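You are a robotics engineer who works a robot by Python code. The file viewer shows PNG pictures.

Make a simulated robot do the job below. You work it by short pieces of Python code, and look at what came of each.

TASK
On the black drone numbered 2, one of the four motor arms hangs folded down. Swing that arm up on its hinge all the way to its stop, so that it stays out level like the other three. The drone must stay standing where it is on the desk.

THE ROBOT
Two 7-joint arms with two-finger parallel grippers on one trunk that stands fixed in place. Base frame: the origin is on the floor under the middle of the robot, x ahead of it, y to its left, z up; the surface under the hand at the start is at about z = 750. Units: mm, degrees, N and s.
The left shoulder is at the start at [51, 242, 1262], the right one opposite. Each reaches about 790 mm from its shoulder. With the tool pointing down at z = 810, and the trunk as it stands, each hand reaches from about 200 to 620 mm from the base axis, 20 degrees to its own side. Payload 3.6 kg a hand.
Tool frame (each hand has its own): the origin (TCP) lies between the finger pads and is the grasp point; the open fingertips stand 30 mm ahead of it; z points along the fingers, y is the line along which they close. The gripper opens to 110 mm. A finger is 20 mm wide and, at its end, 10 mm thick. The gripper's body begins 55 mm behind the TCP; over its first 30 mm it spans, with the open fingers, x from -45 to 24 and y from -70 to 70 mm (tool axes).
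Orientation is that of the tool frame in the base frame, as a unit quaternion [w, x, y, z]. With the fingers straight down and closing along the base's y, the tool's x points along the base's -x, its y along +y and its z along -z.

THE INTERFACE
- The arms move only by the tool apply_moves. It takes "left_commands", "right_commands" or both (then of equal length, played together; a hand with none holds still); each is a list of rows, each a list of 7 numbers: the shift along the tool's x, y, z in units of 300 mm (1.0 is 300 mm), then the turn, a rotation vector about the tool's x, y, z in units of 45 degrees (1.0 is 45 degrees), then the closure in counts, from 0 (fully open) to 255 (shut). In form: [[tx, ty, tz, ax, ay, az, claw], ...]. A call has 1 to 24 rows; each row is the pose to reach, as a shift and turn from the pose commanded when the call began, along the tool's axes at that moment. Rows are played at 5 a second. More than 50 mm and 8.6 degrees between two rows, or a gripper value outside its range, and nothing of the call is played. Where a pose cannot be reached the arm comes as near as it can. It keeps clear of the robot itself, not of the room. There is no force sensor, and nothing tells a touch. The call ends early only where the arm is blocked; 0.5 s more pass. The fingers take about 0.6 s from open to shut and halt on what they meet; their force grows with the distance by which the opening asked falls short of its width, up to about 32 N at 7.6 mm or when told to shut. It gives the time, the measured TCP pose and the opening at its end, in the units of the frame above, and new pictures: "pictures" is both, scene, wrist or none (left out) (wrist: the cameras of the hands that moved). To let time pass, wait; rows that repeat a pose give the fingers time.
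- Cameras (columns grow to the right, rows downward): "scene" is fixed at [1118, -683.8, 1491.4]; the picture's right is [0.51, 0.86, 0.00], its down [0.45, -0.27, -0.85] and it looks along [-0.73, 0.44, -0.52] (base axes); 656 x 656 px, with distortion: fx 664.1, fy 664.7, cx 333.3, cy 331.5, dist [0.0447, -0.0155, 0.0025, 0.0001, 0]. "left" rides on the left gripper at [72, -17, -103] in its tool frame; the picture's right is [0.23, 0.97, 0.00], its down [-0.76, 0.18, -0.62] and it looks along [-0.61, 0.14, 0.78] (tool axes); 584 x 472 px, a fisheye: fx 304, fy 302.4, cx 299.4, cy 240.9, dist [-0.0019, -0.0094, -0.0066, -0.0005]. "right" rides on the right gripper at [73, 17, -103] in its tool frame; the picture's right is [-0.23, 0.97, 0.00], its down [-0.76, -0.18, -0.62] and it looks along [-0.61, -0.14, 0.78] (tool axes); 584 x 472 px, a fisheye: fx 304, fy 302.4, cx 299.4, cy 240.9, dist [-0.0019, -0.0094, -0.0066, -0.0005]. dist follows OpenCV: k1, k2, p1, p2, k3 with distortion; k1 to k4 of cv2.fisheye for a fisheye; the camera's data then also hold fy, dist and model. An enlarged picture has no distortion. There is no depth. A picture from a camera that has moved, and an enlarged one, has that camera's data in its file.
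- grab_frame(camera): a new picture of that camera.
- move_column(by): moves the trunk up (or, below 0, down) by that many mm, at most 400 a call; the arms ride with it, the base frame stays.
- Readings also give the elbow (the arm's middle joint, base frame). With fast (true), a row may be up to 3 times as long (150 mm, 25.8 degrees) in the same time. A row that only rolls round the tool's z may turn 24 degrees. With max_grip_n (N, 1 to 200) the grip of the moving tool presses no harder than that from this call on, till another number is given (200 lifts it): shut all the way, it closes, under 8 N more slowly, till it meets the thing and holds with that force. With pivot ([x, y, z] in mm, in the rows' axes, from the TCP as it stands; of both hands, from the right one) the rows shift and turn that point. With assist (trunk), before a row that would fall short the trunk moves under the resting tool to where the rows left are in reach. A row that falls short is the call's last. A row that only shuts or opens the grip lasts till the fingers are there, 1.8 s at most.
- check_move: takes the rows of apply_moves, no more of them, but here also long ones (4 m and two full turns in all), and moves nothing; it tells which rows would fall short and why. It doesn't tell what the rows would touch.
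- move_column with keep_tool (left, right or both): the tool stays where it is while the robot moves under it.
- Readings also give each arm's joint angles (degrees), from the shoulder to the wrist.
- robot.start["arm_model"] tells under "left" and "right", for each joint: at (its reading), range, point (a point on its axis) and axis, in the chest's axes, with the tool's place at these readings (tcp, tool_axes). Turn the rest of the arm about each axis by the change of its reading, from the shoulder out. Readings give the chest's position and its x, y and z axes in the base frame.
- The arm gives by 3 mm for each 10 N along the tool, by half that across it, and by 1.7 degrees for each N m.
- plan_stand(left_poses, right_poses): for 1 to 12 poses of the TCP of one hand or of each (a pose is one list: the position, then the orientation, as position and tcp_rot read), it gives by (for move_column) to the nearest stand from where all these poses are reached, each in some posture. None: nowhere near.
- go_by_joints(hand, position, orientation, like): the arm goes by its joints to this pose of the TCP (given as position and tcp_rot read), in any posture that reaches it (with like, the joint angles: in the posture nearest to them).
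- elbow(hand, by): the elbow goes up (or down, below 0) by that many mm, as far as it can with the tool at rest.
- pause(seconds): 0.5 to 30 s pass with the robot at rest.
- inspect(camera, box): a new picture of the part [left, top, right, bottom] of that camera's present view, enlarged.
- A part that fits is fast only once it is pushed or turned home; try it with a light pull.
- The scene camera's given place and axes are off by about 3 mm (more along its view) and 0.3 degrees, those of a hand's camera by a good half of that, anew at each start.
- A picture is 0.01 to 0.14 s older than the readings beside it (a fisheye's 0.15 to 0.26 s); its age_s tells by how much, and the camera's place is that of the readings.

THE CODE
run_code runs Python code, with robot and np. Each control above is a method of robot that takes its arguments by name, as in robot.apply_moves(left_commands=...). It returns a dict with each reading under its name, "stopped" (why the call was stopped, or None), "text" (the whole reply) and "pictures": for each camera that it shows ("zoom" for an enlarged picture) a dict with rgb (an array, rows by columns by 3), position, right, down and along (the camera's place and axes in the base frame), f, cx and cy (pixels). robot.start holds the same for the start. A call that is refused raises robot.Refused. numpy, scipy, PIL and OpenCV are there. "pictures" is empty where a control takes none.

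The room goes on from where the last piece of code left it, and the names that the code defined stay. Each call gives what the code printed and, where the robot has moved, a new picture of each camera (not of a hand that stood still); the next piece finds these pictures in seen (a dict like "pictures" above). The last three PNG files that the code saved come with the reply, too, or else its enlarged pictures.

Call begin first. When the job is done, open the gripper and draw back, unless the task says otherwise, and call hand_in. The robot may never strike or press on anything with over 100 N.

Request:
begin()

```text
The code runs in /workdir/runs/start0.
t: 0.0
left_position: [403.2, -81.7, 1319.6]
left_tcp_rot: [0.001, -0.001, 1.0, 0.0]
left_opening: 110.1
left_joint angles: [134.5, -6.0, -96.8, 64.8, -90.8, 120.1, -149.7]
left_elbow: [288.7, 180.7, 1453.5]
right_position: [365.4, -377.8, 1212.3]
right_tcp_rot: [0.001, -0.002, 1.0, -0.002]
right_opening: 110.1
right_joint angles: [102.0, 75.7, -70.5, 116.0, 163.7, -147.8, 103.1]
right_elbow: [152.5, -536.8, 1284.6]
trunk travel left (down, up): [-377.0, 386.0]
chest position: [32.2, 1.4, 1265.0]
chest axes: [[0.9961, 0.0004, -0.0877], [-0.0004, 1.0, 0.0002], [0.0877, -0.0002, 0.9961]]
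at 0 s; pictures: scene, right, left
```

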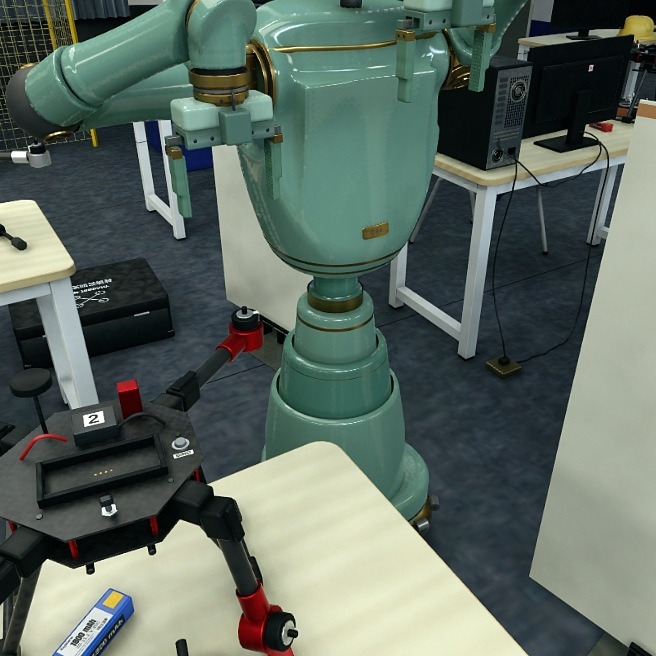

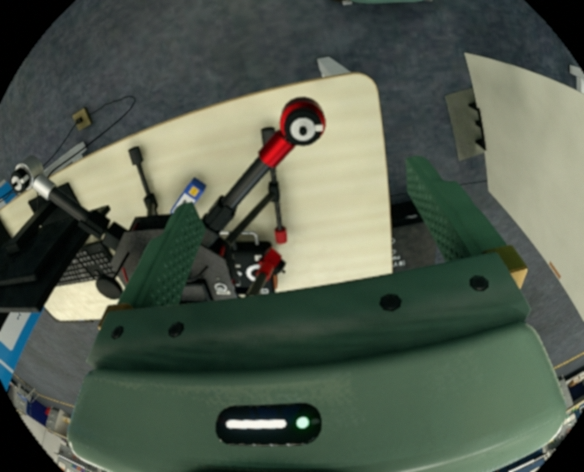

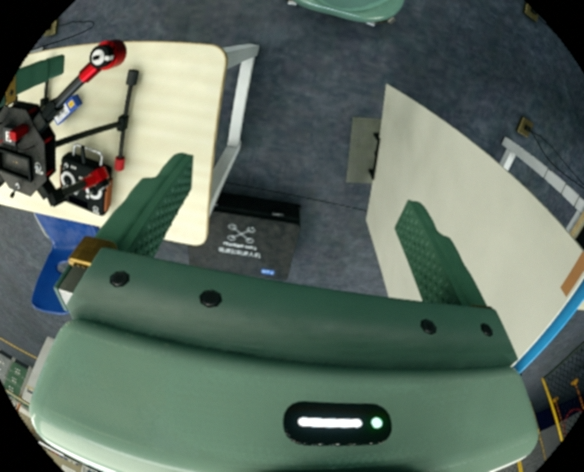

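```python
import numpy as np, cv2, json
from PIL import Image
s=robot.start
for k,v in s.items():
    if k not in('pictures',): print(k, v)
for c,p in s['pictures'].items():
    print(c,{k:v for k,v in p.items() if k!='rgb'})
r=robot.inspect(camera='scene',box=[0,340,330,656])
print({k:v for k,v in r['pictures']['zoom'].items() if k!='rgb'}, r['pictures']['zoom']['rgb'].shape)
r=robot.inspect(camera='left',box=[0,20,200,240])
r=robot.inspect(camera='right',box=[100,80,340,320])
```

```text
stopped None
text t: 0.0
left_position: [403.2, -81.7, 1319.6]
left_tcp_rot: [0.001, -0.001, 1.0, 0.0]
left_opening: 110.1
left_joint angles: [134.5, -6.0, -96.8, 64.8, -90.8, 120.1, -149.7]
left_elbow: [288.7, 180.7, 1453.5]
right_position: [365.4, -377.8, 1212.3]
right_tcp_rot: [0.001, -0.002, 1.0, -0.002]
right_opening: 110.1
right_joint angles: [102.0, 75.7, -70.5, 116.0, 163.7, -147.8, 103.1]
right_elbow: [152.5, -536.8, 1284.6]
trunk travel left (down, up): [-377.0, 386.0]
chest position: [32.2, 1.4, 1265.0]
chest axes: [[0.9961, 0.0004, -0.0877], [-0.0004, 1.0, 0.0002], [0.0877, -0.0002, 0.9961]]
t 0.0
left_position [403.2, -81.7, 1319.6]
left_tcp_rot [0.001, -0.001, 1.0, 0.0]
left_opening 110.1
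left_joint angles [134.5, -6.0, -96.8, 64.8, -90.8, 120.1, -149.7]
left_elbow [288.7, 180.7, 1453.5]
right_position [365.4, -377.8, 1212.3]
right_tcp_rot [0.001, -0.002, 1.0, -0.002]
right_opening 110.1
right_joint angles [102.0, 75.7, -70.5, 116.0, 163.7, -147.8, 103.1]
right_elbow [152.5, -536.8, 1284.6]
trunk travel left (down, up) [-377.0, 386.0]
chest position [32.2, 1.4, 1265.0]
chest axes [[0.9961, 0.0004, -0.0877], [-0.0004, 1.0, 0.0002], [0.0877, -0.0002, 0.9961]]
arm_model {'left': {'at': [134.51, -6.04, -96.79, 64.83, -90.79, 120.1, -149.75], 'range': [[-66.0, 170.0], [-23.0, 147.0], [-147.0, 147.0], [2.0, 144.0], [-164.0, 164.0], [-164.0, 164.0], [-172.0, 172.0]], 'point': [[19.4, 174.0, 0.2], [19.4, 242.0, 0.2], [85.8, 232.2, 65.5], [240.9, 180.4, 213.2], [287.9, 103.4, 247.8], [348.5, -80.3, 278.0], [353.3, -80.4, 223.2]], 'axis': [[0.0, -1.0, 0.0002], [-0.7014, 0.0002, 0.7128], [-0.7088, 0.105, -0.6975], [0.7053, 0.1174, -0.6991], [-0.3092, 0.9384, -0.1543], [0.3893, 0.7493, 0.5357], [-0.0875, 0.0008, 0.9962]], 'slides': [False, False, False, False, False, False, False], 'tcp': [365.1, -80.5, 88.7], 'tool_axes': [[-0.9962, -0.0022, -0.0875], [-0.0021, 1.0, -0.001], [0.0875, -0.0008, -0.9962]]}, 'right': {'at': [102.04, 75.75, -70.52, 115.96, 163.68, -147.77, 103.08], 'range': [[-66.0, 170.0], [-23.0, 147.0], [-147.0, 147.0], [2.0, 144.0], [-164.0, 164.0], [-164.0, 164.0], [-172.0, 172.0]], 'point': [[19.4, -173.4, 0.3], [19.4, -241.4, 0.3], [42.0, -332.1, 5.1], [118.6, -537.0, 31.5], [194.0, -501.1, 80.2], [318.4, -377.2, 166.8], [323.4, -377.3, 112.0]], 'axis': [[0.0, -1.0, 0.0002], [0.209, -0.0002, -0.9779], [0.2408, -0.9692, 0.0517], [-0.5131, -0.0819, 0.8544], [0.6354, 0.633, 0.4422], [0.8846, 0.1973, -0.4225], [0.0901, -0.0015, -0.9959]], 'slides': [False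, False, False, False, False, False, False], 'tcp': [335.5, -377.5, -22.4], 'tool_axes': [[-0.9959, -0.0025, -0.0901], [-0.0023, 1.0, -0.0017], [0.0901, -0.0015, -0.9959]]}}
scene {'position': array([1118. , -683.8, 1491.4]), 'right': array([0.5146, 0.8574, 0.    ]), 'down': array([ 0.4489, -0.2694, -0.852 ]), 'along': array([-0.7305,  0.4384, -0.5235]), 'f': 664.1, 'cx': 333.3, 'cy': 331.5, 'fy': 664.7, 'dist': array([ 0.0447, -0.0155,  0.0025,  0.0001,  0.    ]), 'model': 'radial', 'age_s': 0.117}
right {'position': array([ 290.8, -361.1, 1314.3]), 'right': array([ 0.2243,  0.9745, -0.0015]), 'down': array([ 0.761 , -0.1742,  0.625 ]), 'along': array([ 0.6088, -0.1414, -0.7806]), 'f': 304.0, 'cx': 299.4, 'cy': 240.9, 'fy': 302.4, 'dist': array([-0.0019, -0.0094, -0.0066, -0.0005]), 'model': 'fisheye', 'age_s': 0.229}
left {'position': array([ 332.5,  -97.4, 1423.3]), 'right': array([-2.303e-01,  9.732e-01, -7.000e-04]), 'down': array([0.7607, 0.1804, 0.6235]), 'along': array([ 0.6068,  0.1431, -0.7818]), 'f': 304.0, 'cx': 299.4, 'cy': 240.9, 'fy': 302.4, 'dist': array([-0.0019, -0.0094, -0.0066, -0.0005]), 'model': 'fisheye', 'age_s': 0.201}
{'position': array([1118. , -683.8, 1491.4]), 'right': array([0.5146, 0.8574, 0.    ]), 'down': array([ 0.4489, -0.2694, -0.852 ]), 'along': array([-0.7305,  0.4384, -0.5235]), 'f': 1333.2, 'cx': 662.4, 'cy': -1.3, 'age_s': 0.117} (656, 656, 3)
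at 0 s; pictures: 002_zoom.png, 003_zoom.png, 004_zoom.png
```

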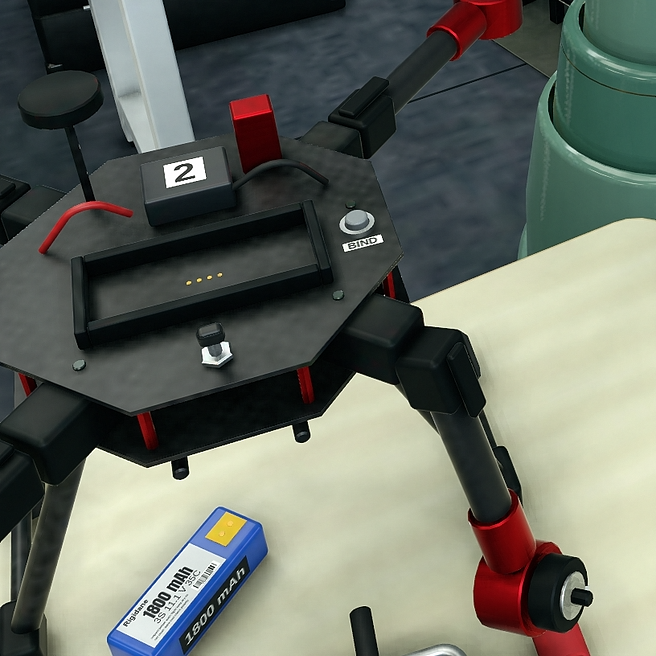

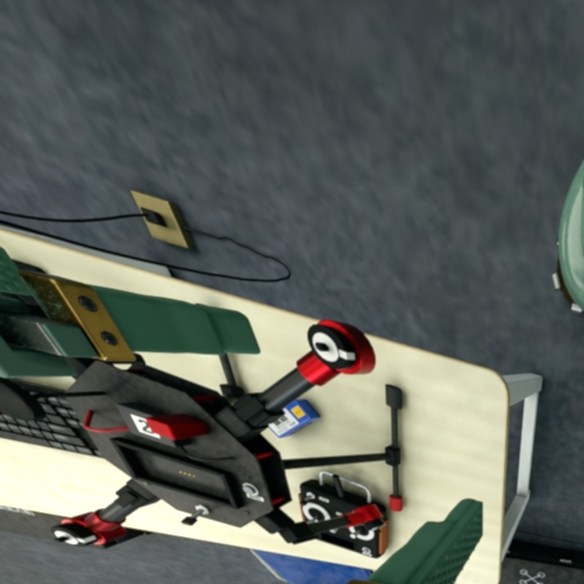

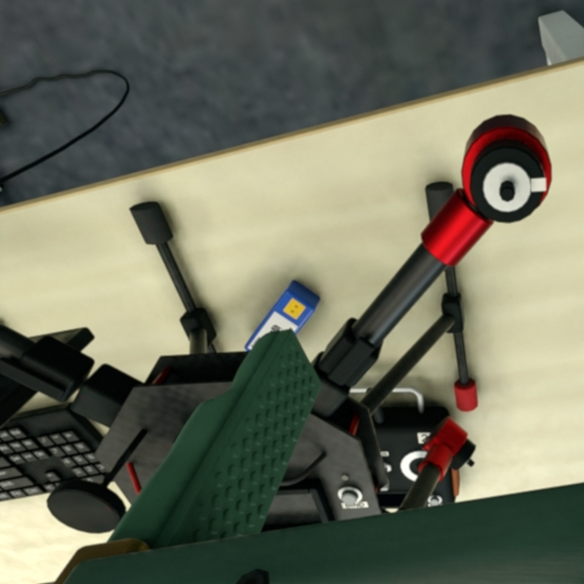

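```python
from scipy.spatial.transform import Rotation as Rot
np.set_printoptions(precision=1,suppress=True)
def ray(p,u,v):
    f=p['f'];fy=p.get('fy',f)
    K=np.array([[f,0,p['cx']],[0,fy,p['cy']],[0,0,1.]])
    pt=np.array([[[u,v]]],float)
    m=p.get('model')
    if m=='fisheye':
        xd=(u-p['cx'])/f; yd=(v-p['cy'])/fy; td=np.hypot(xd,yd); th=td; k=p['dist']
        for i in range(20):
            th=td/(1+k[0]*th**2+k[1]*th**4+k[2]*th**6+k[3]*th**8)
        s=np.sin(th)/max(td,1e-9)
        d=np.array([xd*s,yd*s,np.cos(th)])
    elif m=='radial':
        x,y=cv2.undistortPoints(pt,K,np.array(p['dist']))[0,0]; d=np.array([x,y,1])
    else:
        d=np.array([(u-p['cx'])/f,(v-p['cy'])/fy,1])
    w=d[0]*np.array(p['right'])+d[1]*np.array(p['down'])+d[2]*np.array(p['along'])
    return np.array(p['position'],float),w/np.linalg.norm(w)
def proj(p,X):
    X=np.array(X,float)-p['position']
    c=np.array([X@p['right'],X@p['down'],X@p['along']])
    f=p['f'];fy=p.get('fy',f);m=p.get('model')
    if m=='fisheye':
        r=np.hypot(c[0],c[1]);th=np.arctan2(r,c[2]);k=p['dist']
        td=th*(1+k[0]*th**2+k[1]*th**4+k[2]*th**6+k[3]*th**8)
        x,y=c[0]/r*td,c[1]/r*td
    elif m=='radial':
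        x,y=c[0]/c[2],c[1]/c[2];k=p['dist'];r2=x*x+y*y;q=1+k[0]*r2+k[1]*r2**2+k[4]*r2**3
        x,y=x*q+2*k[2]*x*y+k[3]*(r2+2*x*x), y*q+k[2]*(r2+2*y*y)+2*k[3]*x*y
    else: x,y=c[0]/c[2],c[1]/c[2]
    return np.array([p['cx']+f*x,p['cy']+fy*y])
def tri(*obs):
    A=np.zeros((3,3));b=np.zeros(3);rs=[ray(*o) for o in obs]
    for o,d in rs:
        M=np.eye(3)-np.outer(d,d);A+=M;b+=M@o
    X=np.linalg.solve(A,b)
    return X,np.array([np.linalg.norm(np.cross(X-o,d)) for o,d in rs])
def onz(p,u,v,z):
    o,d=ray(p,u,v);return o+d*(z-o[2])/d[2]
S0=robot.start['pictures']
zs=robot.inspect(camera='scene',box=[0,340,330,656])['pictures']['zoom']
zl=robot.inspect(camera='left',box=[0,20,200,240])['pictures']['zoom']
zr=robot.inspect(camera='right',box=[100,80,340,320])['pictures']['zoom']
print('bind',tri((zs,356,217),(zl,252,490),(zr,350,494)))
print('near motor top',tri((S0['scene'],244,309),(zl,323,347),(zr,507,190)))
print('folded motor shaft',tri((zs,590,598),(zr,473,463)))
print('toggle',tri((zs,210,330),(zl,188,520)))
print('2 label',tri((zs,184,171),(zl,146,425)))
print('batt yellow',tri((zs,227,528),(zl,298,411),(zr,295,307)))
print('gps',tri((zs,60,93),(zr,85,507)))
print('desk corner',tri((S0['scene'],328,442),(S0['left'],218,45),(S0['right'],372,78)))
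for u,v in [(218,45),(203,243)]: print(onz(S0['left'],u,v,750))
```

```text
bind (array([ 577.8, -543.1, 1025.2]), array([4.2, 5.2, 2.2]))
near motor top (array([ 377.8, -377.7, 1038.4]), array([4.6, 4.8, 0.3]))
folded motor shaft (array([ 726.2, -493.3,  853.4]), array([0.1, 0.1]))
toggle (array([ 640.8, -633.7, 1046.9]), array([2.3, 2.3]))
2 label (array([ 510.1, -613.8, 1039.2]), array([2.9, 2.9]))
batt yellow (array([ 528.1, -639.9,  783. ]), array([2.4, 3. , 1.4]))
gps (array([ 484.5, -660.6, 1092.6]), array([2., 2.]))
desk corner (array([ 383.8, -256.1,  757.7]), array([4. , 9. , 6.4]))
[ 377.4 -263.8  750. ]
[ 928.5 -249.1  750. ]
at 0 s; pictures: 005_zoom.png, 006_zoom.png, 007_zoom.png
```

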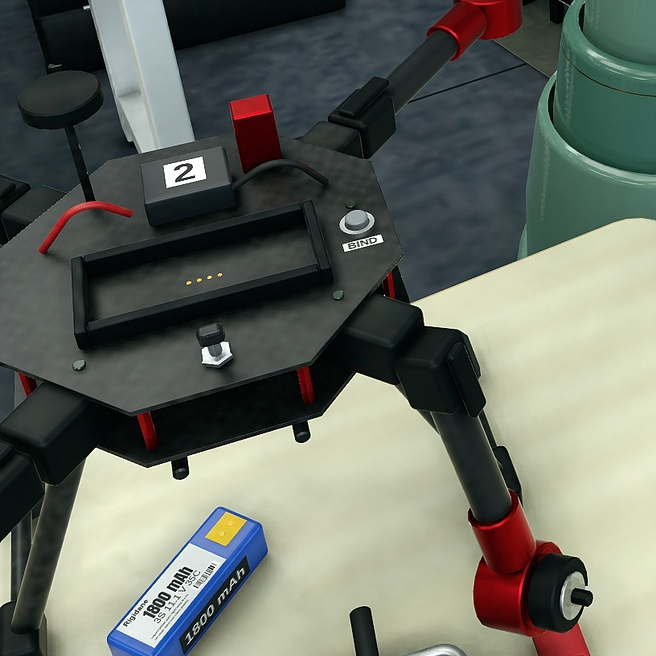

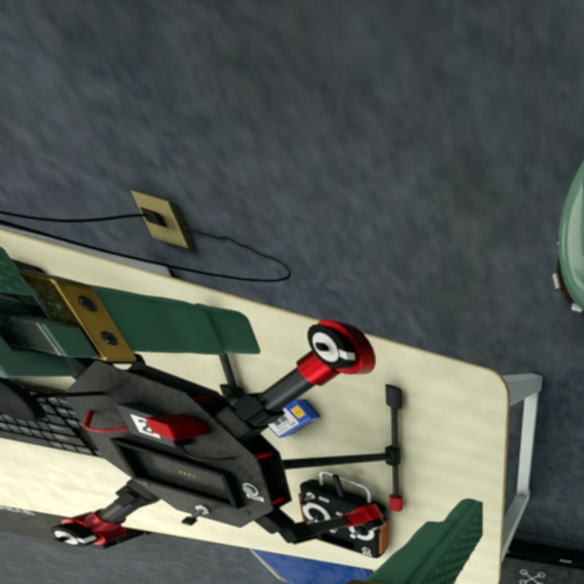

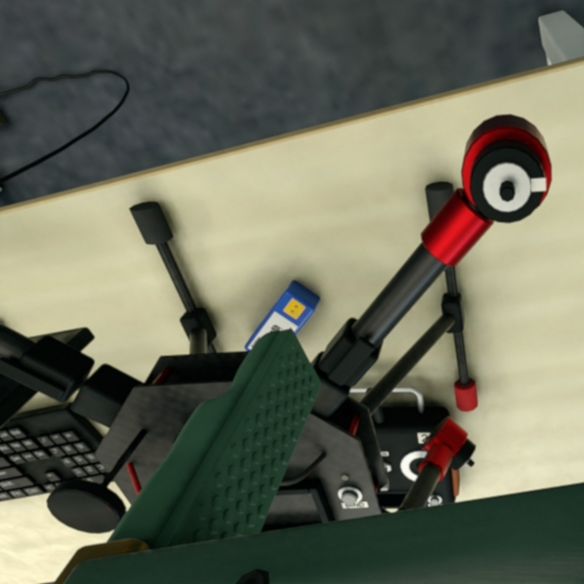

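```python
from scipy.spatial.transform import Slerp
def q2R(q): return Rot.from_quat([q[1],q[2],q[3],q[0]]).as_matrix()
def R2q(R):
    q=Rot.from_matrix(R).as_quat(); return [float(q[3]),float(q[0]),float(q[1]),float(q[2])]
last=robot.start
def cur(h): return np.array(last[h+'_position'],float),q2R(last[h+'_tcp_rot'])
def unit(v): v=np.array(v,float); return v/np.linalg.norm(v)
def mkR(z,x=None,y=None):
    z=unit(z)
    if x is not None:
        x=np.array(x,float);x=unit(x-z*(x@z));y=np.cross(z,x)
    else:
        y=np.array(y,float);y=unit(y-z*(y@z));x=np.cross(y,z)
    return np.column_stack([x,y,z])
def row(p0,R0,p,R,g):
    return [float(a) for a in list(R0.T@(np.array(p)-p0)/300)+list(np.degrees(Rot.from_matrix(R0.T@R).as_rotvec())/45)+[g]]
def interp(p0,R0,p1,R1,step=30,ang=7):
    p1=np.array(p1,float)
    rv=Rot.from_matrix(R0.T@R1).as_rotvec()
    n=int(max(1,np.ceil(np.linalg.norm(p1-p0)/step),np.ceil(np.degrees(np.linalg.norm(rv))/ang)))
    return [(p0+(p1-p0)*i/n,R0@Rot.from_rotvec(rv*i/n).as_matrix()) for i in range(1,n+1)]
grip={'left':0,'right':0}
def show(r):
    print('t',r['t'],'stopped',r['stopped'])
    for h in('left','right'):
        print(h,r[h+'_position'],r[h+'_tcp_rot'],r[h+'_opening'],r[h+'_joint angles'],'elbow',r[h+'_elbow'])
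    print('chest',r['chest position'],r['chest axes'][0],r['trunk travel left (down, up)'])
def play(h,poses,g=None,base=None,**kw):
    global last
    if g is not None: grip[h]=g
    p0,R0=cur(h) if base is None else base
    for i in range(0,len(poses),24):
        ch=poses[i:i+24]
        r=robot.apply_moves(**{h+'_commands':[row(p0,R0,p,R,grip[h]) for p,R in ch]},**kw)
        last=r
        if r['stopped']: print('STOPPED',r['stopped']);break
        p0,R0=ch[-1]
    return r
def goto(h,p,R=None,g=None,step=30,ang=7,**kw):
    p0,R0=cur(h)
    if R is None:R=R0
    return play(h,interp(p0,R0,p,R,step,ang),g,**kw)
def chk(h,poses):
    p0,R0=cur(h)
    r=robot.check_move(**{h+'_commands':[row(p0,R0,p,R,grip[h]) for p,R in poses]})
    print(r['text']);return r
AM=robot.start['arm_model']
def fk(h,q,chest=None):
    m=AM[h];T=np.eye(4);pts=[];axs=[]
    for i in range(7):
        a=np.array(m['axis'][i]);pt=np.array(m['point'][i])
        pts.append(T[:3,:3]@pt+T[:3,3]);axs.append(T[:3,:3]@a)
        R=Rot.from_rotvec(unit(a)*np.radians(q[i]-m['at'][i])).as_matrix()
        D=np.eye(4);D[:3,:3]=R;D[:3,3]=pt-R@pt;T=T@D
    tcp=T[:3,:3]@np.array(m['tcp'])+T[:3,3];Rt=T[:3,:3]@np.array(m['tool_axes']).T
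    if chest is None: chest=(np.array(last['chest position']),np.array(last['chest axes']).T)
    c,C=chest
    return np.array(pts)@C.T+c,C@tcp+c,C@Rt
print(fk('right',last['right_joint angles']))
print(cur('right'))
Rv=mkR([0.75,-0.45,-0.5],x=[0,0,-1]); print(Rv)
Rv2=mkR([0.45,-0.75,-0.35],x=[0,0,1]); print(Rv2)
for R in (Rv,Rv2):
    camd=R@np.array([-0.61,-0.14,0.78]);print(camd)
chk('right',[(np.array([560,-350,1200.]),cur('right')[1])])
for P in ([690,-520,900],[745,-475,1000]):
    for R in (mkR([0.6,-0.8,0],x=[0,0,1]),mkR([0.75,-0.4,-0.5],x=[0,0,1]),mkR([0,0,-1],x=[-0.8,-0.6,0])):
        print(P,R[:,2],robot.plan_stand(right_poses=[list(P)+R2q(R)])['text'])
```

```text
(array([[  51.6, -172. , 1263.6],
       [  51.6, -240. , 1263.5],
       [  74.7, -330.7, 1266.3],
       [ 153.6, -535.5, 1285.8],
       [ 232.9, -499.4, 1327.7],
       [ 364.2, -375.3, 1403. ],
       [ 364.4, -375.4, 1348. ]]), array([ 364.6, -375.6, 1213. ]), array([[-1., -0.,  0.],
       [-0.,  1., -0.],
       [-0., -0., -1.]]))
(array([ 365.4, -377.8, 1212.3]), array([[-1., -0.,  0.],
       [-0.,  1., -0.],
       [-0., -0., -1.]]))
[[-0.4  0.5  0.7]
 [ 0.3  0.9 -0.4]
 [-0.9 -0.  -0.5]]
[[ 0.2 -0.9  0.5]
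 [-0.3 -0.5 -0.8]
 [ 0.9  0.  -0.4]]
[ 0.8 -0.6  0.1]
[ 0.4 -0.4 -0.9]
every row is in reach
[690, -520, 900] [ 0.6 -0.8  0. ] by: -300.0
[690, -520, 900] [ 0.8 -0.4 -0.5] by: -200.0
[690, -520, 900] [ 0.  0. -1.] by: None
[745, -475, 1000] [ 0.6 -0.8  0. ] by: -300.0
[745, -475, 1000] [ 0.8 -0.4 -0.5] by: -300.0
[745, -475, 1000] [ 0.  0. -1.] by: None
at 0 s; pictures: scene
```

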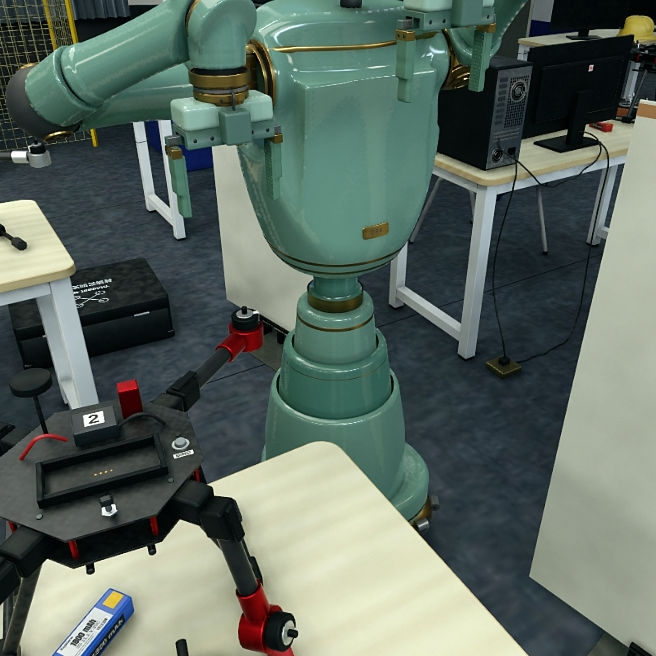

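```python
np.set_printoptions(precision=3,suppress=True)
R=mkR([0.55,-0.4,-0.75],x=[-0.8,0.6,0])
p0,R0=cur('right')
ps=interp(p0,R0,[590,-400,1180],R)
r=chk('right',ps)
if 'every row' in r['text']:
    r=play('right',ps,pictures='both');show(r)
    print(fk('right',last['right_joint angles'])[0])
```

```text
every row is in reach
t 2.2 stopped None
left [402.9, -82.1, 1319.9] [0.001, -0.001, 1.0, 0.0] 110.1 [134.4, -6.1, -96.8, 64.8, -90.8, 120.1, -149.7] elbow [290.3, 178.1, 1454.4]
right [588.7, -400.1, 1180.0] [0.34, 0.299, 0.885, -0.108] 110.1 [85.3, 54.0, -65.9, 95.4, 83.1, -114.4, 107.3] elbow [255.8, -477.4, 1241.9]
chest [31.9, 0.3, 1264.9] [0.9962, 0.0, -0.0869] [-377.0, 386.0]
[[  51.235 -173.1   1263.461]
 [  51.224 -241.1   1263.441]
 [ 105.494 -316.784 1254.146]
 [ 255.271 -477.817 1240.75 ]
 [ 342.349 -443.576 1265.055]
 [ 486.916 -324.095 1321.203]
 [ 516.432 -345.936 1280.22 ]]
at 2 s; pictures: scene, right
```

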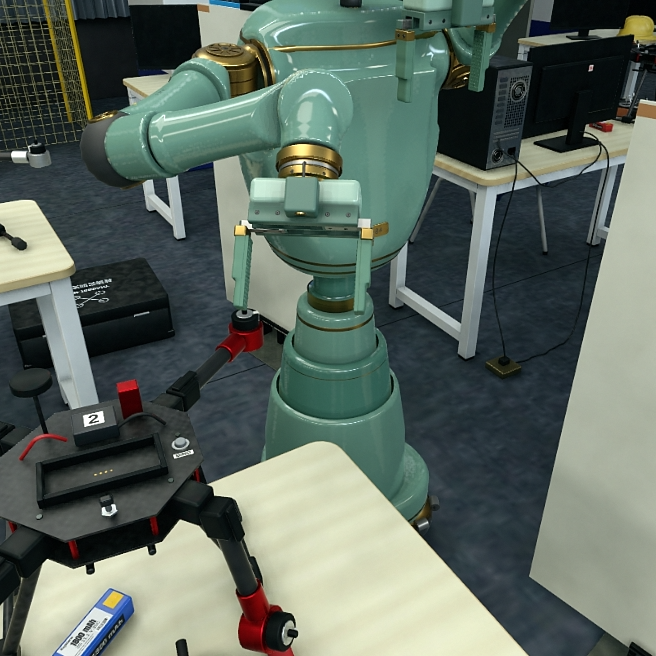

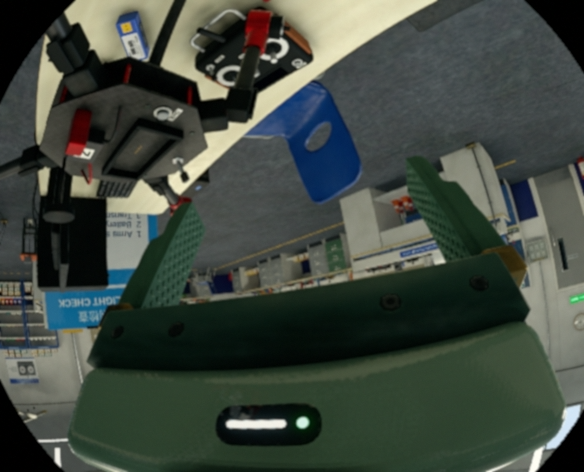

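```python
P1=seen['right']
z1=robot.inspect(camera='right',box=[170,0,320,150])['pictures']['zoom']
z1b=robot.inspect(camera='right',box=[20,0,240,220])['pictures']['zoom']
zs2=robot.inspect(camera='scene',box=[140,470,326,656])['pictures']['zoom']
```

```text
at 2 s; pictures: 019_zoom.png, 020_zoom.png, 021_zoom.png
```

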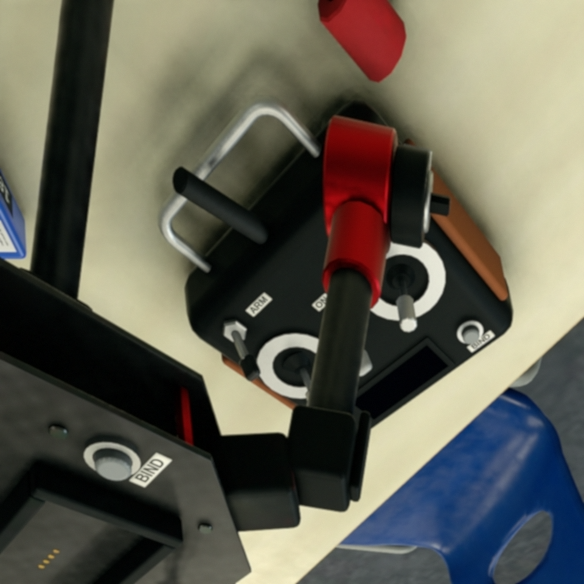

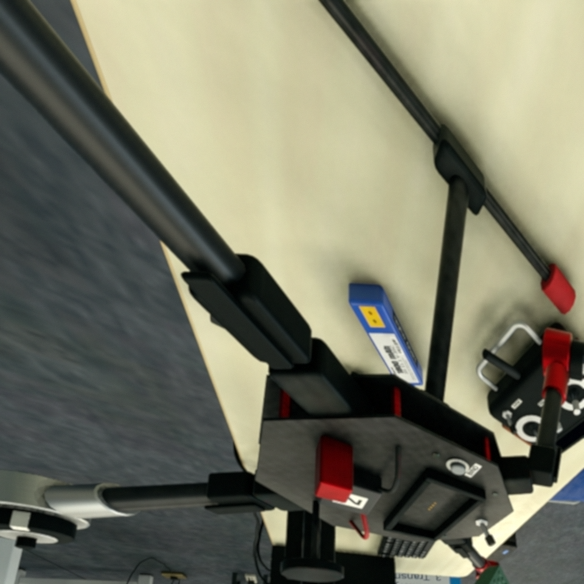

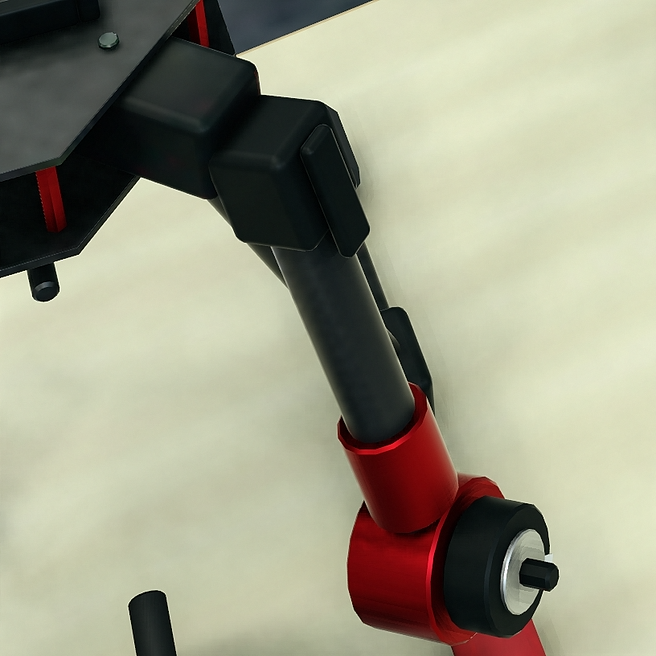

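```python
np.set_printoptions(precision=2,suppress=True)
print('shaft tip',tri((zs2,549,577),(z1,447,206),(zr,474,464)))
print('bind',tri((zs,356,217),(z1,114,464),(zr,350,494)))
print('screw',tri((zs2,108,40),(z1,205,528)))
print('antenna tip',tri((zs2,147,597),(z1,182,180)))
def plane(p,a,b):
    o,d1=ray(p,*a);_,d2=ray(p,*b);n=unit(np.cross(d1,d2));return n,n@o
def line(*obs):
    N=np.array([plane(*o)[0] for o in obs]);c=np.array([plane(*o)[1] for o in obs])
    d=np.linalg.svd(N)[2][-1]
    X=np.linalg.lstsq(np.vstack([N,d]),np.r_[c,d@np.array([680,-520,950])],rcond=None)[0]
    return X,d,N@X-c
def online(X,d,p,u,v):
    o,e=ray(p,u,v);t=np.linalg.lstsq(np.column_stack([d,-e]),o-X,rcond=None)[0];return X+t[0]*d
X,d,res=line((z1,(331,408),(351,285)),(zs2,(316,255),(379,425)))
print(X,d,res,np.degrees(np.arcsin(d[2])),np.degrees(np.arctan2(d[1],d[0])))
print('sleeve start',online(X,d,zs2,381,420),online(X,d,z1,352,283))
print('block end',online(X,d,zs2,305,228),online(X,d,z1,329,425))
print('latch top',tri((zs2,318,130),(z1,356,497)))
print('latch bottom',tri((zs2,356,244),(z1,366,415)))
print('fixed block top corner +n',tri((zs2,254,66),(z1,291,472)))
print('fixed block top corner -n',tri((zs2,205,127),(z1,298,524)))
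# near arm
X2,d2,res=line((z1b,(20,50),(215,265)),(zr,(370,325),(428,260)),(zs,(396,92),(440,45)))
print(X2,d2,res,np.degrees(np.arctan2(d2[1],d2[0])))
print('near latch outer',tri((z1b,188,280),(zs,379,81),(zr,347,325)))
print('near latch inner',tri((z1b,272,360),(zs,342,113),(zr,320,365)))
```

```text
shaft tip (array([ 727.56, -493.83,  855.1 ]), array([1.45, 1.4 , 1.7 ]))
bind (array([ 576.38, -544.15, 1025.84]), array([2.36, 2.33, 1.89]))
screw (array([ 622.01, -571.5 , 1022.64]), array([1.1, 1.1]))
antenna tip (array([ 638.35, -592.2 ,  805.75]), array([1.83, 1.83]))
[ 676.4  -534.39  947.31] [-0.22 -0.13  0.97] [ 0. -0.] 75.25860977587114 -150.52100269789943
sleeve start [ 686.43 -528.72  903.51] [ 688.18 -527.73  895.87]
block end [ 670.06 -537.98  975.  ] [ 670.17 -537.91  974.49]
latch top (array([ 674.34, -532.07, 1013.64]), array([0.69, 0.69]))
latch bottom (array([ 681.99, -526.77,  972.94]), array([1.34, 1.34]))
fixed block top corner +n (array([ 643.04, -535.95, 1011.77]), array([2.83, 2.83]))
fixed block top corner -n (array([ 660.09, -558.61, 1016.1 ]), array([0.85, 0.85]))
[ 546.36 -617.01  990.57] [-0.57  0.82  0.06] [0.59 0.07 0.55] 125.10704760119206
near latch outer (array([ 447.69, -490.01, 1014.59]), array([4.72, 4.11, 5.71]))
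near latch inner (array([ 469.81, -518.96, 1014.75]), array([4.43, 2.72, 4.05]))
at 2 s; pictures: none, as the robot has not moved
```

```python
print('board bottom corner',onz(S0['scene'],530,575,30),onz(S0['scene'],640,648,30))
print('board foot',onz(S0['left'],365,150,0),onz(S0['left'],367,215,30),onz(S0['right'],487,190,30))
print('board corner top',tri((S0['left'],387,84),(S0['right'],466,53)))
print('board corner 2',tri((S0['left'],367,215),(S0['right'],487,190)))
print('board corner 3',tri((S0['left'],387,84),(S0['right'],466,53),(S0['scene'],530,575)))
a=robot.grab_frame(camera='left')['pictures']
print(a.keys())
print('skid red end',tri((zr,466,398),(zl,396,504),(z1b,560,290)))
print('skid T',tri((zr,452,310),(zl,393,456),(z1b,460,170)))
print('skid black end',tri((zr,440,195),(zl,394,395)))
print('stick',tri((z1,408,325),(zl,354,522)))
```

```text
board bottom corner [384.88 356.5   30.  ] [661.27 429.36  30.  ]
board foot [790.47 348.39   0.  ] [1145.7   482.27   30.  ] [1172.34  483.7    30.  ]
board corner top (array([426.52, 318.54,  79.45]), array([0.9, 0.9]))
board corner 2 (array([1144.56,  470.46,   52.45]), array([11.22, 11.22]))
board corner 3 (array([423.33, 307.26, 102.97]), array([4.37, 1.37, 3.19]))
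dict_keys(['left'])
skid red end (array([ 702.25, -499.19,  759.6 ]), array([0.99, 2.08, 2.34]))
skid T (array([ 581.45, -483.07,  760.24]), array([2.03, 3.39, 1.47]))
skid black end (array([ 460.81, -461.65,  753.06]), array([3.42, 3.42]))
stick (array([ 675.05, -486.35,  942.14]), array([14.93, 14.93]))
at 2 s; pictures: none, as the robot has not moved
```

```python
from scipy.optimize import least_squares
az=np.radians(35);U=np.array([np.cos(az),np.sin(az),0]);N=np.array([-np.sin(az),np.cos(az),0]);Z=np.array([0,0,1.])
H=np.array([665,-541,997.])
def tdir(th): th=np.radians(th);return np.cos(th)*U+np.sin(th)*Z
def wdir(th): th=np.radians(th);return -np.sin(th)*U+np.cos(th)*Z
Cc=np.array(last['chest axes']).T
def ik(h,p,R,q0,cz,j3=None):
    ch=(np.array([32,0.3,cz]),Cc);rg=np.array(AM[h]['range'])
    def f(q):
        pts,t,Rt=fk(h,q,ch)
        e=np.r_[t-p,200*Rot.from_matrix(R.T@Rt).as_rotvec()]
        return np.r_[e,(q[2]-j3)*0.3] if j3 is not None else np.r_[e,(q-q0)*0.005]
    s=least_squares(f,np.clip(q0,rg[:,0]+1,rg[:,1]-1),bounds=(rg[:,0],rg[:,1]))
    return s.x,np.linalg.norm(s.fun[:6]),fk(h,s.x,ch)[0]
def segd(a,b,c,d):
    A=np.linspace(a,b,40);B=np.linspace(c,d,10)
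    return np.linalg.norm(A[:,None]-B[None],axis=2).min()
def clr(pts):
    S,E,W=pts[1],pts[3],pts[5]
    m=(np.array([378,-378,985.]),np.array([378,-378,1040.]))
    return min(segd(S,E,*m),segd(E,W,*m))-27
rng=np.random.default_rng(0)
for sgn in(-1,1):
  for cz in (1000,):
    for j3 in (0,40,80):
        sols=[]
        p=H+110*tdir(-75);R=mkR(-N,x=sgn*tdir(-75))
        for k in range(8):
            q0=np.array([60,10,j3,50,rng.uniform(-160,160),rng.uniform(-160,160),rng.uniform(-160,160)])
            q,e,pts=ik('right',p,R,q0,cz,j3)
            if e<1 and not any(np.abs(q-s).max()<5 for s in sols): sols.append(q)
        for q in sols:
            print('sgn',sgn,'cz',cz,'j3',j3)
            for th,dz in((-75,-55),(-40,-52),(0,-47)):
                a=np.radians(dz)
                q,e,pts=ik('right',H+110*tdir(th),mkR([np.cos(a),np.sin(a),0],y=np.cross(-N,sgn*tdir(th))),q,cz,j3)
                print('   ',th,q.round(),round(e,1),'E',pts[3].round(),'clr',round(clr(pts)))
```

```text
sgn -1 cz 1000 j3 0
    -75 [ 55.  15.  -0.  58. -48. -57. -84.] 0.0 E [ 301. -322.  827.] clr 115
    -40 [ 67.  11.  -0.  43. -55. -53. -47.] 0.0 E [ 335. -300.  879.] clr 92
    0 [ 75.  10.   0.  41. -49. -50. -18.] 0.0 E [ 350. -297.  921.] clr 65
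sgn -1 cz 1000 j3 0
    -75 [ 55.  15.   0.  58. 101.  58.  65.] 0.0 E [ 301. -322.  827.] clr 115
    -40 [ 67.  11.   0.  43.  96.  54. 104.] 0.0 E [ 335. -300.  879.] clr 92
    0 [ 75.  10.   0.  41. 105.  50. 135.] 0.0 E [ 350. -297.  921.] clr 65
sgn -1 cz 1000 j3 40
    -75 [62. -4. 40. 58. 73. 32. 67.] 0.0 E [ 326. -237.  847.] clr 129
    -40 [ 72.  -3.  40.  43.  62.  35. 109.] 0.0 E [ 347. -243.  896.] clr 114
    0 [ 80.  -3.  40.  41.  73.  33. 136.] 0.0 E [ 359. -244.  938.] clr 97
sgn -1 cz 1000 j3 40
    -75 [ 62.  -4.  40.  58. -90. -32. -97.] 0.0 E [ 326. -237.  847.] clr 129
    -40 [  72.   -3.   40.   43. -100.  -35.  -53.] 0.0 E [ 347. -243.  896.] clr 114
    0 [ 80.  -3.  40.  41. -90. -33. -28.] 0.0 E [ 359. -244.  938.] clr 97
sgn -1 cz 1000 j3 80
    -75 [ 79. -14.  80.  58.  -3.  15. 118.] 0.0 E [ 350. -194.  916.] clr 125
    -40 [ 84. -10.  80.  43.   1.  23. 141.] 0.0 E [ 359. -214.  945.] clr 119
    0 [ 91. -10.  80.  41.  16.  19. 163.] 0.0 E [ 363. -217.  984.] clr 113
sgn -1 cz 1000 j3 80
    -75 [  77.  -13.   76.   58. -164.  -15.  -64.] 0.2 E [ 348. -196.  909.] clr 126
    -40 [  83.  -10.   78.   43. -164.  -23.  -29.] 0.1 E [ 358. -214.  942.] clr 119
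    0 [  91.  -10.   80.   41. -154.  -19.   -7.] 0.0 E [ 363. -217.  984.] clr 113
sgn 1 cz 1000 j3 0
    -75 [  55.   15.    0.   58.  101.   58. -115.] 0.0 E [ 301. -322.  827.] clr 115
    -40 [ 67.  11.  -0.  43.  96.  54. -76.] 0.0 E [ 335. -300.  879.] clr 92
    0 [ 75.  10.   0.  41. 105.  50. -45.] 0.0 E [ 350. -297.  920.] clr 65
sgn 1 cz 1000 j3 0
    -75 [ 55.  15.  -0.  58. -48. -58.  96.] 0.0 E [ 301. -322.  827.] clr 115
    -40 [ 67.  11.   0.  43. -55. -53. 133.] 0.0 E [ 335. -300.  879.] clr 92
    0 [ 75.  10.   0.  41. -49. -50. 162.] 0.0 E [ 350. -297.  920.] clr 65
sgn 1 cz 1000 j3 40
    -75 [ 62.  -4.  40.  58. -90. -32.  83.] 0.0 E [ 326. -237.  847.] clr 129
    -40 [  72.   -3.   40.   43. -100.  -35.  127.] 0.0 E [ 347. -243.  896.] clr 114
    0 [ 80.  -3.  40.  41. -90. -33. 152.] 0.0 E [ 359. -244.  938.] clr 97
sgn 1 cz 1000 j3 40
    -75 [  62.   -4.   40.   58.   73.   32. -113.] 0.0 E [ 326. -237.  847.] clr 129
    -40 [ 72.  -3.  40.  43.  62.  35. -71.] 0.0 E [ 347. -243.  896.] clr 114
    0 [ 80.  -3.  40.  41.  73.  33. -45.] 0.0 E [ 359. -244.  938.] clr 97
sgn 1 cz 1000 j3 80
    -75 [  77.  -13.   76.   58. -164.  -15.  116.] 0.2 E [ 348. -196.  909.] clr 126
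    -40 [  84.  -10.   78.   43. -164.  -23.  151.] 0.1 E [ 358. -214.  942.] clr 119
    0 [  91.  -10.   80.   41. -153.  -19.  172.] 0.1 E [ 363. -217.  984.] clr 113
sgn 1 cz 1000 j3 80
    -75 [ 79. -14.  80.  58.  -3.  15. -62.] 0.0 E [ 350. -194.  917.] clr 125
    -40 [ 84. -10.  80.  43.   1.  23. -39.] 0.0 E [ 359. -214.  945.] clr 119
    0 [ 91. -10.  80.  41.  16.  19. -17.] 0.0 E [ 363. -217.  984.] clr 113
at 2 s; pictures: none, as the robot has not moved
```

```python
RL=mkR([0.3,-0.64,-0.7],x=[0,0,-1]);pL=np.array([440,-50,1420.])
p0,R0=cur('left');ps=interp(p0,R0,pL,RL)
chk('left',ps)
q=np.array(last['left_joint angles'])
for p,R in ps:
    q,e,pts=ik('left',p,R,q,1265);print(q.round(),round(e,1),pts[3].round(),pts[5].round())
Rs=mkR(-N,x=-tdir(-75));pS=np.array([680,-340,1270.])
for q0 in ([62,-4,40,58,-90,-32,-97],[62,-4,40,58,73,32,67]):
    q,e,pts=ik('right',pS,Rs,np.array(q0,float),1265,25);print(q.round(),e,pts[3].round(),pts[5].round())
    q1=np.array(last['right_joint angles'])
    for s in np.linspace(0,1,7):
        pts,t,Rt=fk('right',q1+(q-q1)*s);print('  ',pts[3].round(),pts[5].round(),t.round(),round(clr(pts)))
```

```text
left hand would fall short: row 9, 10, 11, 12 (row 9: joint 7 at its end (1 is at the shoulder); short by 5.0 mm and 3.0 degrees; another posture of the arm reaches the last pose; with assist the robot looks for a place from which the rows are in reach)
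[ 135.   -4.  -95.   68.  -92.  116. -151.] 0.0 [ 291.  192. 1460.] [ 395.  -72. 1518.]
[ 135.   -2.  -93.   71.  -93.  113. -153.] 0.0 [ 291.  205. 1462.] [ 388.  -61. 1525.]
[ 135.    1.  -91.   74.  -93.  110. -155.] 0.0 [ 291.  218. 1464.] [ 382.  -49. 1531.]
[ 135.    3.  -90.   76.  -94.  106. -158.] 0.0 [ 292.  231. 1464.] [ 377.  -36. 1536.]
[ 134.    6.  -88.   79.  -95.  103. -161.] 0.0 [ 293.  244. 1463.] [ 373.  -23. 1540.]
[ 134.    8.  -86.   81.  -95.  100. -163.] 0.0 [ 295.  257. 1461.] [ 370.  -10. 1544.]
[ 133.   10.  -85.   83.  -96.   97. -167.] 0.0 [ 296.  269. 1457.] [ 369.    4. 1547.]
[ 132.   12.  -83.   85.  -96.   94. -170.] 0.0 [ 298.  282. 1452.] [ 369.   18. 1549.]
[ 134.   15.  -86.   88.  -90.   85. -172.] 4.6 [ 289.  297. 1461.] [ 366.   32. 1548.]
[ 134.   18.  -86.   91.  -90.   79. -172.] 13.3 [ 288.  312. 1457.] [ 361.   46. 1544.]
[ 133.   21.  -85.   95.  -90.   73. -172.] 22.6 [ 286.  326. 1453.] [ 356.   59. 1539.]
[ 133.   23.  -86.   98.  -90.   66. -172.] 32.4 [ 284.  339. 1450.] [ 353.   70. 1533.]
[  65.  -23.   25.   71.  -82.  -56. -104.] 0.002836629598999684 [ 318. -130. 1141.] [ 571. -184. 1270.]
   [ 255. -478. 1241.] [ 487. -324. 1321.] [ 589. -399. 1180.] 210
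   [ 299. -429. 1225.] [ 500. -276. 1366.] [ 655. -347. 1282.] 181
   [ 329. -374. 1206.] [ 507. -248. 1396.] [ 678. -325. 1369.] 146
   [ 346. -315. 1187.] [ 518. -236. 1406.] [ 680. -335. 1414.] 136
   [ 349. -253. 1168.] [ 536. -231. 1388.] [ 676. -358. 1405.] 154
   [ 340. -191. 1152.] [ 557. -218. 1341.] [ 676. -365. 1352.] 194
   [ 318. -130. 1141.] [ 571. -184. 1270.] [ 680. -340. 1270.] 242
[ 65. -23.  25.  71.  68.  56.  46.] 0.003351283897605684 [ 318. -130. 1141.] [ 571. -184. 1270.]
   [ 255. -478. 1241.] [ 487. -324. 1321.] [ 589. -399. 1180.] 210
   [ 299. -429. 1225.] [ 500. -276. 1366.] [ 646. -236. 1252.] 181
   [ 329. -374. 1206.] [ 507. -248. 1396.] [ 654. -128. 1378.] 146
   [ 346. -315. 1186.] [ 518. -236. 1406.] [ 640. -125. 1500.] 136
   [ 349. -253. 1168.] [ 535. -231. 1388.] [ 643. -213. 1544.] 154
   [ 340. -191. 1152.] [ 557. -218. 1341.] [ 669. -314. 1460.] 194
   [ 318. -130. 1141.] [ 571. -184. 1270.] [ 680. -340. 1270.] 242
at 2 s; pictures: scene
```

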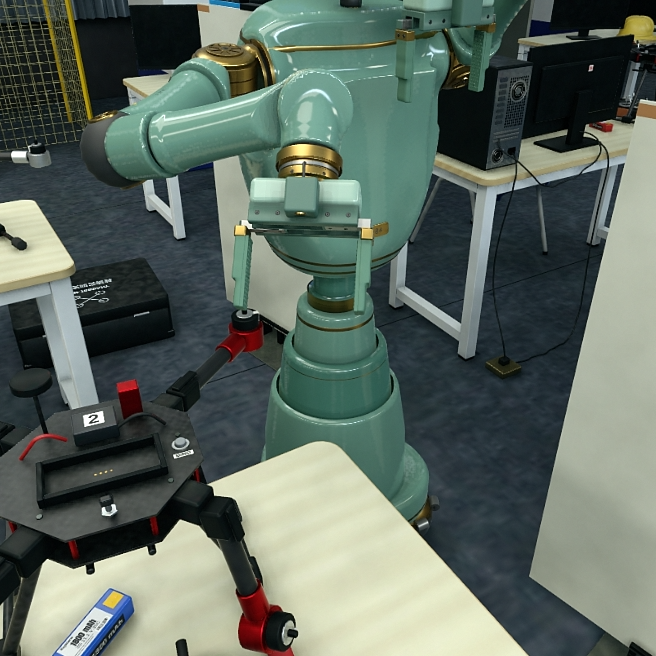

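```python
RL=mkR([0.42,-0.86,-0.25],x=[0,0,1]);pL=np.array([440,-90,1420.])
p0,R0=cur('left')
Rm=mkR([0.2,-0.4,-0.85],x=[-0.3,-0.9,0]);pm=np.array([420,-85,1400.])
Rm2=mkR([0.2,-0.4,-0.85],x=[0.3,0.9,0])
for RR in (Rm,Rm2):
    ps=interp(p0,R0,pm,RR,ang=8)+interp(pm,RR,pL,RL,ang=8)
    print(len(ps));chk('left',ps[::2]+ps[-1:])
    q=np.array(last['left_joint angles'])
    for i,(p,R) in enumerate(ps):
        q,e,pts=ik('left',p,R,q,1265)
        if i%4==3 or i==len(ps)-1: print(q.round(),round(e,1),pts[3].round(),pts[5].round())
```

```text
19
every row is in reach
[ 133.   -1.  -90.   67.  -89.  113. -118.] 0.0 [ 298.  210. 1454.] [ 406.  -45. 1538.]
[132.   5. -84.  72. -90. 103. -83.] 0.0 [ 299.  238. 1455.] [ 392.  -15. 1559.]
[127.  12. -77.  82. -92.  88. -49.] 0.0 [ 313.  277. 1433.] [ 383.   24. 1554.]
[ 115.   19.  -68.   97. -102.   67.  -13.] 0.0 [ 332.  320. 1379.] [ 375.   65. 1509.]
[ 107.   22.  -64.  107. -122.   56.   20.] 0.0 [ 342.  333. 1337.] [ 359.   75. 1468.]
33
left hand would fall short: row 3, 4, 5, 6, 7, 8, 9, 10, 11, 12, 13, 14 (row 3: joint 7 at its end (1 is at the shoulder); short by 4.0 mm and 8.0 degrees; another posture of the arm reaches the last pose; with assist the robot looks for a place from which the rows are in reach)
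[ 138.   -3.  -96.   70.  -90.  112. -172.] 1.7 [ 280.  195. 1473.] [ 379.  -71. 1528.]
[ 141.    6.  -94.   89.  -90.   89. -172.] 47.8 [ 272.  246. 1487.] [ 329.  -35. 1518.]
[ 150.   12. -102.  105.  -90.   59. -172.] 95.3 [ 236.  280. 1514.] [ 293.   -3. 1488.]
[ 170.    7. -128.  115.  -91.   13. -172.] 117.9 [ 150.  257. 1561.] [ 295.   31. 1453.]
[ 170.   -5. -138.   81. -164.  -56.  -90.] 22.8 [ 152.  194. 1556.] [ 366.    0. 1558.]
[ 170.    1. -137.   93. -164.  -29. -137.] 35.6 [ 153.  228. 1560.] [ 362.   32. 1520.]
[ 170.    5. -134.  101. -164.  -13. -172.] 21.4 [ 152.  251. 1560.] [ 345.   43. 1503.]
[ 170.    0. -134.   86. -164.  -35. -172.] 95.6 [ 152.  224. 1560.] [ 357.   20. 1556.]
[ 170.   -1. -134.   83. -164.  -40. -172.] 115.8 [ 151.  217. 1559.] [ 356.   13. 1569.]
at 2 s; pictures: scene
```

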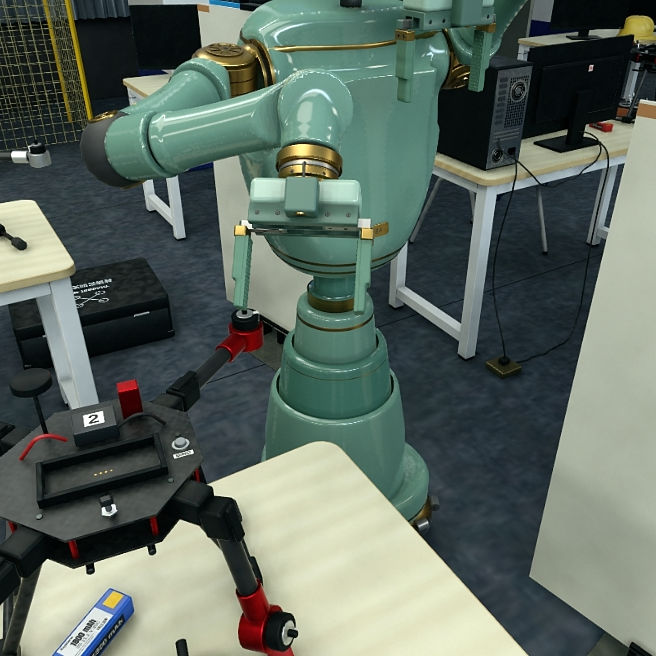

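```python
RL=mkR([0.52,-0.81,-0.28],x=[0,0,1]);pL=np.array([425,-185,1480.])
p0,R0=cur('left')
Rm=mkR([0.2,-0.4,-0.85],x=[-0.3,-0.9,0]);pm=np.array([410,-125,1410.])
ps=interp(p0,R0,pm,Rm,ang=8)
r=play('left',ps);show(r)
p0,R0=cur('left');ps=interp(p0,R0,pL,RL,ang=8);chk('left',ps)
q=np.array(last['left_joint angles'])
for i,(p,R) in enumerate(ps):
    q,e,pts=ik('left',p,R,q,1265)
    if i%3==2 or i==len(ps)-1: print(q.round(),round(e,1),pts[3].round(),pts[5].round())
```

```text
t 4.7 stopped None
left [411.0, -123.1, 1409.9] [-0.031, -0.545, 0.803, -0.238] 110.1 [134.9, -0.6, -82.4, 67.2, -90.7, 99.2, -65.9] elbow [288.6, 207.6, 1468.5]
right [588.3, -399.8, 1180.4] [0.341, 0.299, 0.885, -0.11] 110.1 [85.3, 54.1, -65.8, 95.7, 83.2, -114.4, 107.4] elbow [255.8, -477.4, 1241.9]
chest [32.2, 0.5, 1264.8] [0.9962, 0.0, -0.0871] [-377.0, 386.0]
every row is in reach
[129.   3. -75.  74. -94.  83. -38.] 0.0 [ 305.  231. 1447.] [ 365.  -23. 1571.]
[ 125.    5.  -71.   82. -104.   69.   -6.] 0.0 [ 317.  242. 1430.] [ 349.  -18. 1554.]
[ 123.    4.  -70.   88. -125.   61.   30.] 0.0 [ 324.  234. 1418.] [ 326.  -31. 1533.]
at 5 s; pictures: scene, left
```

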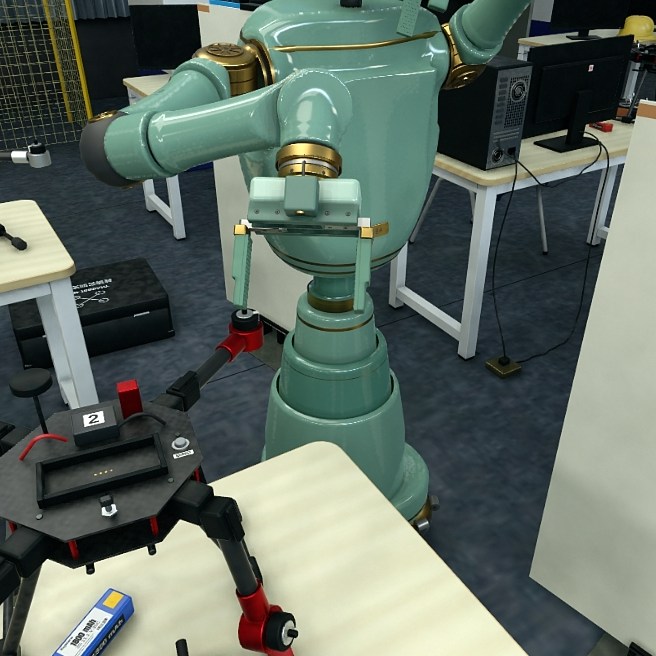

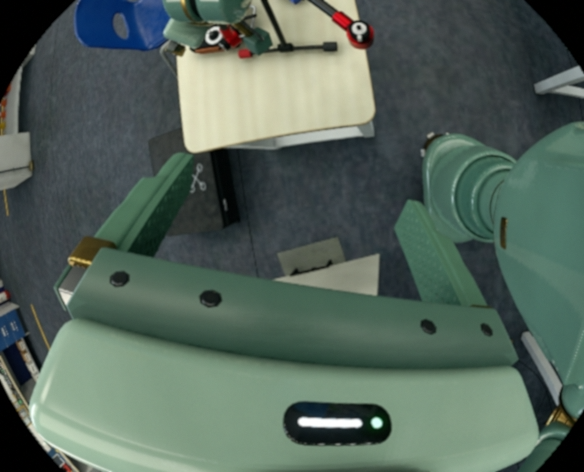

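```python
pS=np.array([690,-360,1250.])
qS,e,pts=ik('right',pS,Rs,np.array([62,-4,40,58,-90,-32,-97.]),1265,20);print(qS.round(),e,pts[3].round(),pts[5].round())
q1=np.array(last['right_joint angles'])
for s in np.linspace(0,1,7):
    pts,t,Rt=fk('right',q1+(qS-q1)*s);print('  ',pts[3].round(),pts[5].round(),t.round(),round(clr(pts)))
try:
    r=robot.go_by_joints(hand='right',position=[float(a) for a in pS],orientation=R2q(Rs),like=[float(a) for a in qS]);last=r;show(r)
    r=goto('left',pL,RL,ang=8);show(r)
except robot.Refused as ex: print('refused',ex)
```

```text
[  63.  -17.   20.   68.  -76.  -58. -100.] 5.807627555759318e-13 [ 322. -160. 1128.] [ 581. -204. 1250.]
   [ 255. -478. 1241.] [ 486. -324. 1322.] [ 588. -398. 1180.] 210
   [ 295. -434. 1224.] [ 502. -283. 1360.] [ 653. -357. 1271.] 182
   [ 324. -384. 1204.] [ 514. -259. 1384.] [ 681. -341. 1347.] 146
   [ 341. -330. 1183.] [ 528. -249. 1388.] [ 688. -351. 1386.] 128
   [ 346. -274. 1161.] [ 547. -244. 1368.] [ 687. -372. 1378.] 136
   [ 340. -217. 1143.] [ 567. -233. 1320.] [ 687. -380. 1328.] 168
   [ 322. -160. 1128.] [ 581. -204. 1250.] [ 690. -360. 1250.] 210
t 8.3 stopped None
left [411.3, -124.2, 1409.4] [-0.032, -0.543, 0.805, -0.238] 110.1 [134.7, -0.7, -82.5, 67.1, -90.8, 99.1, -66.2] elbow [288.2, 207.1, 1464.9]
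right [690.2, -359.4, 1248.1] [0.242, 0.581, -0.404, 0.664] 110.1 [98.2, 28.2, -98.5, 67.9, 44.2, -115.4, -31.4] elbow [339.0, -363.4, 1272.6]
chest [32.4, 0.4, 1265.1] [0.9962, 0.0, -0.0871] [-377.0, 386.0]
t 10.6 stopped None
left [424.7, -185.7, 1479.7] [0.286, 0.703, -0.382, 0.528] 110.1 [125.0, 4.4, -72.1, 88.1, -123.0, 58.6, 31.8] elbow [318.5, 235.6, 1428.5]
right [690.0, -359.0, 1248.3] [0.242, 0.581, -0.404, 0.664] 110.1 [98.2, 28.2, -98.5, 67.9, 44.2, -115.6, -31.3] elbow [339.0, -363.4, 1272.6]
chest [32.3, 0.4, 1265.1] [0.9962, 0.0, -0.0871] [-377.0, 386.0]
at 11 s; pictures: scene, right, left
```

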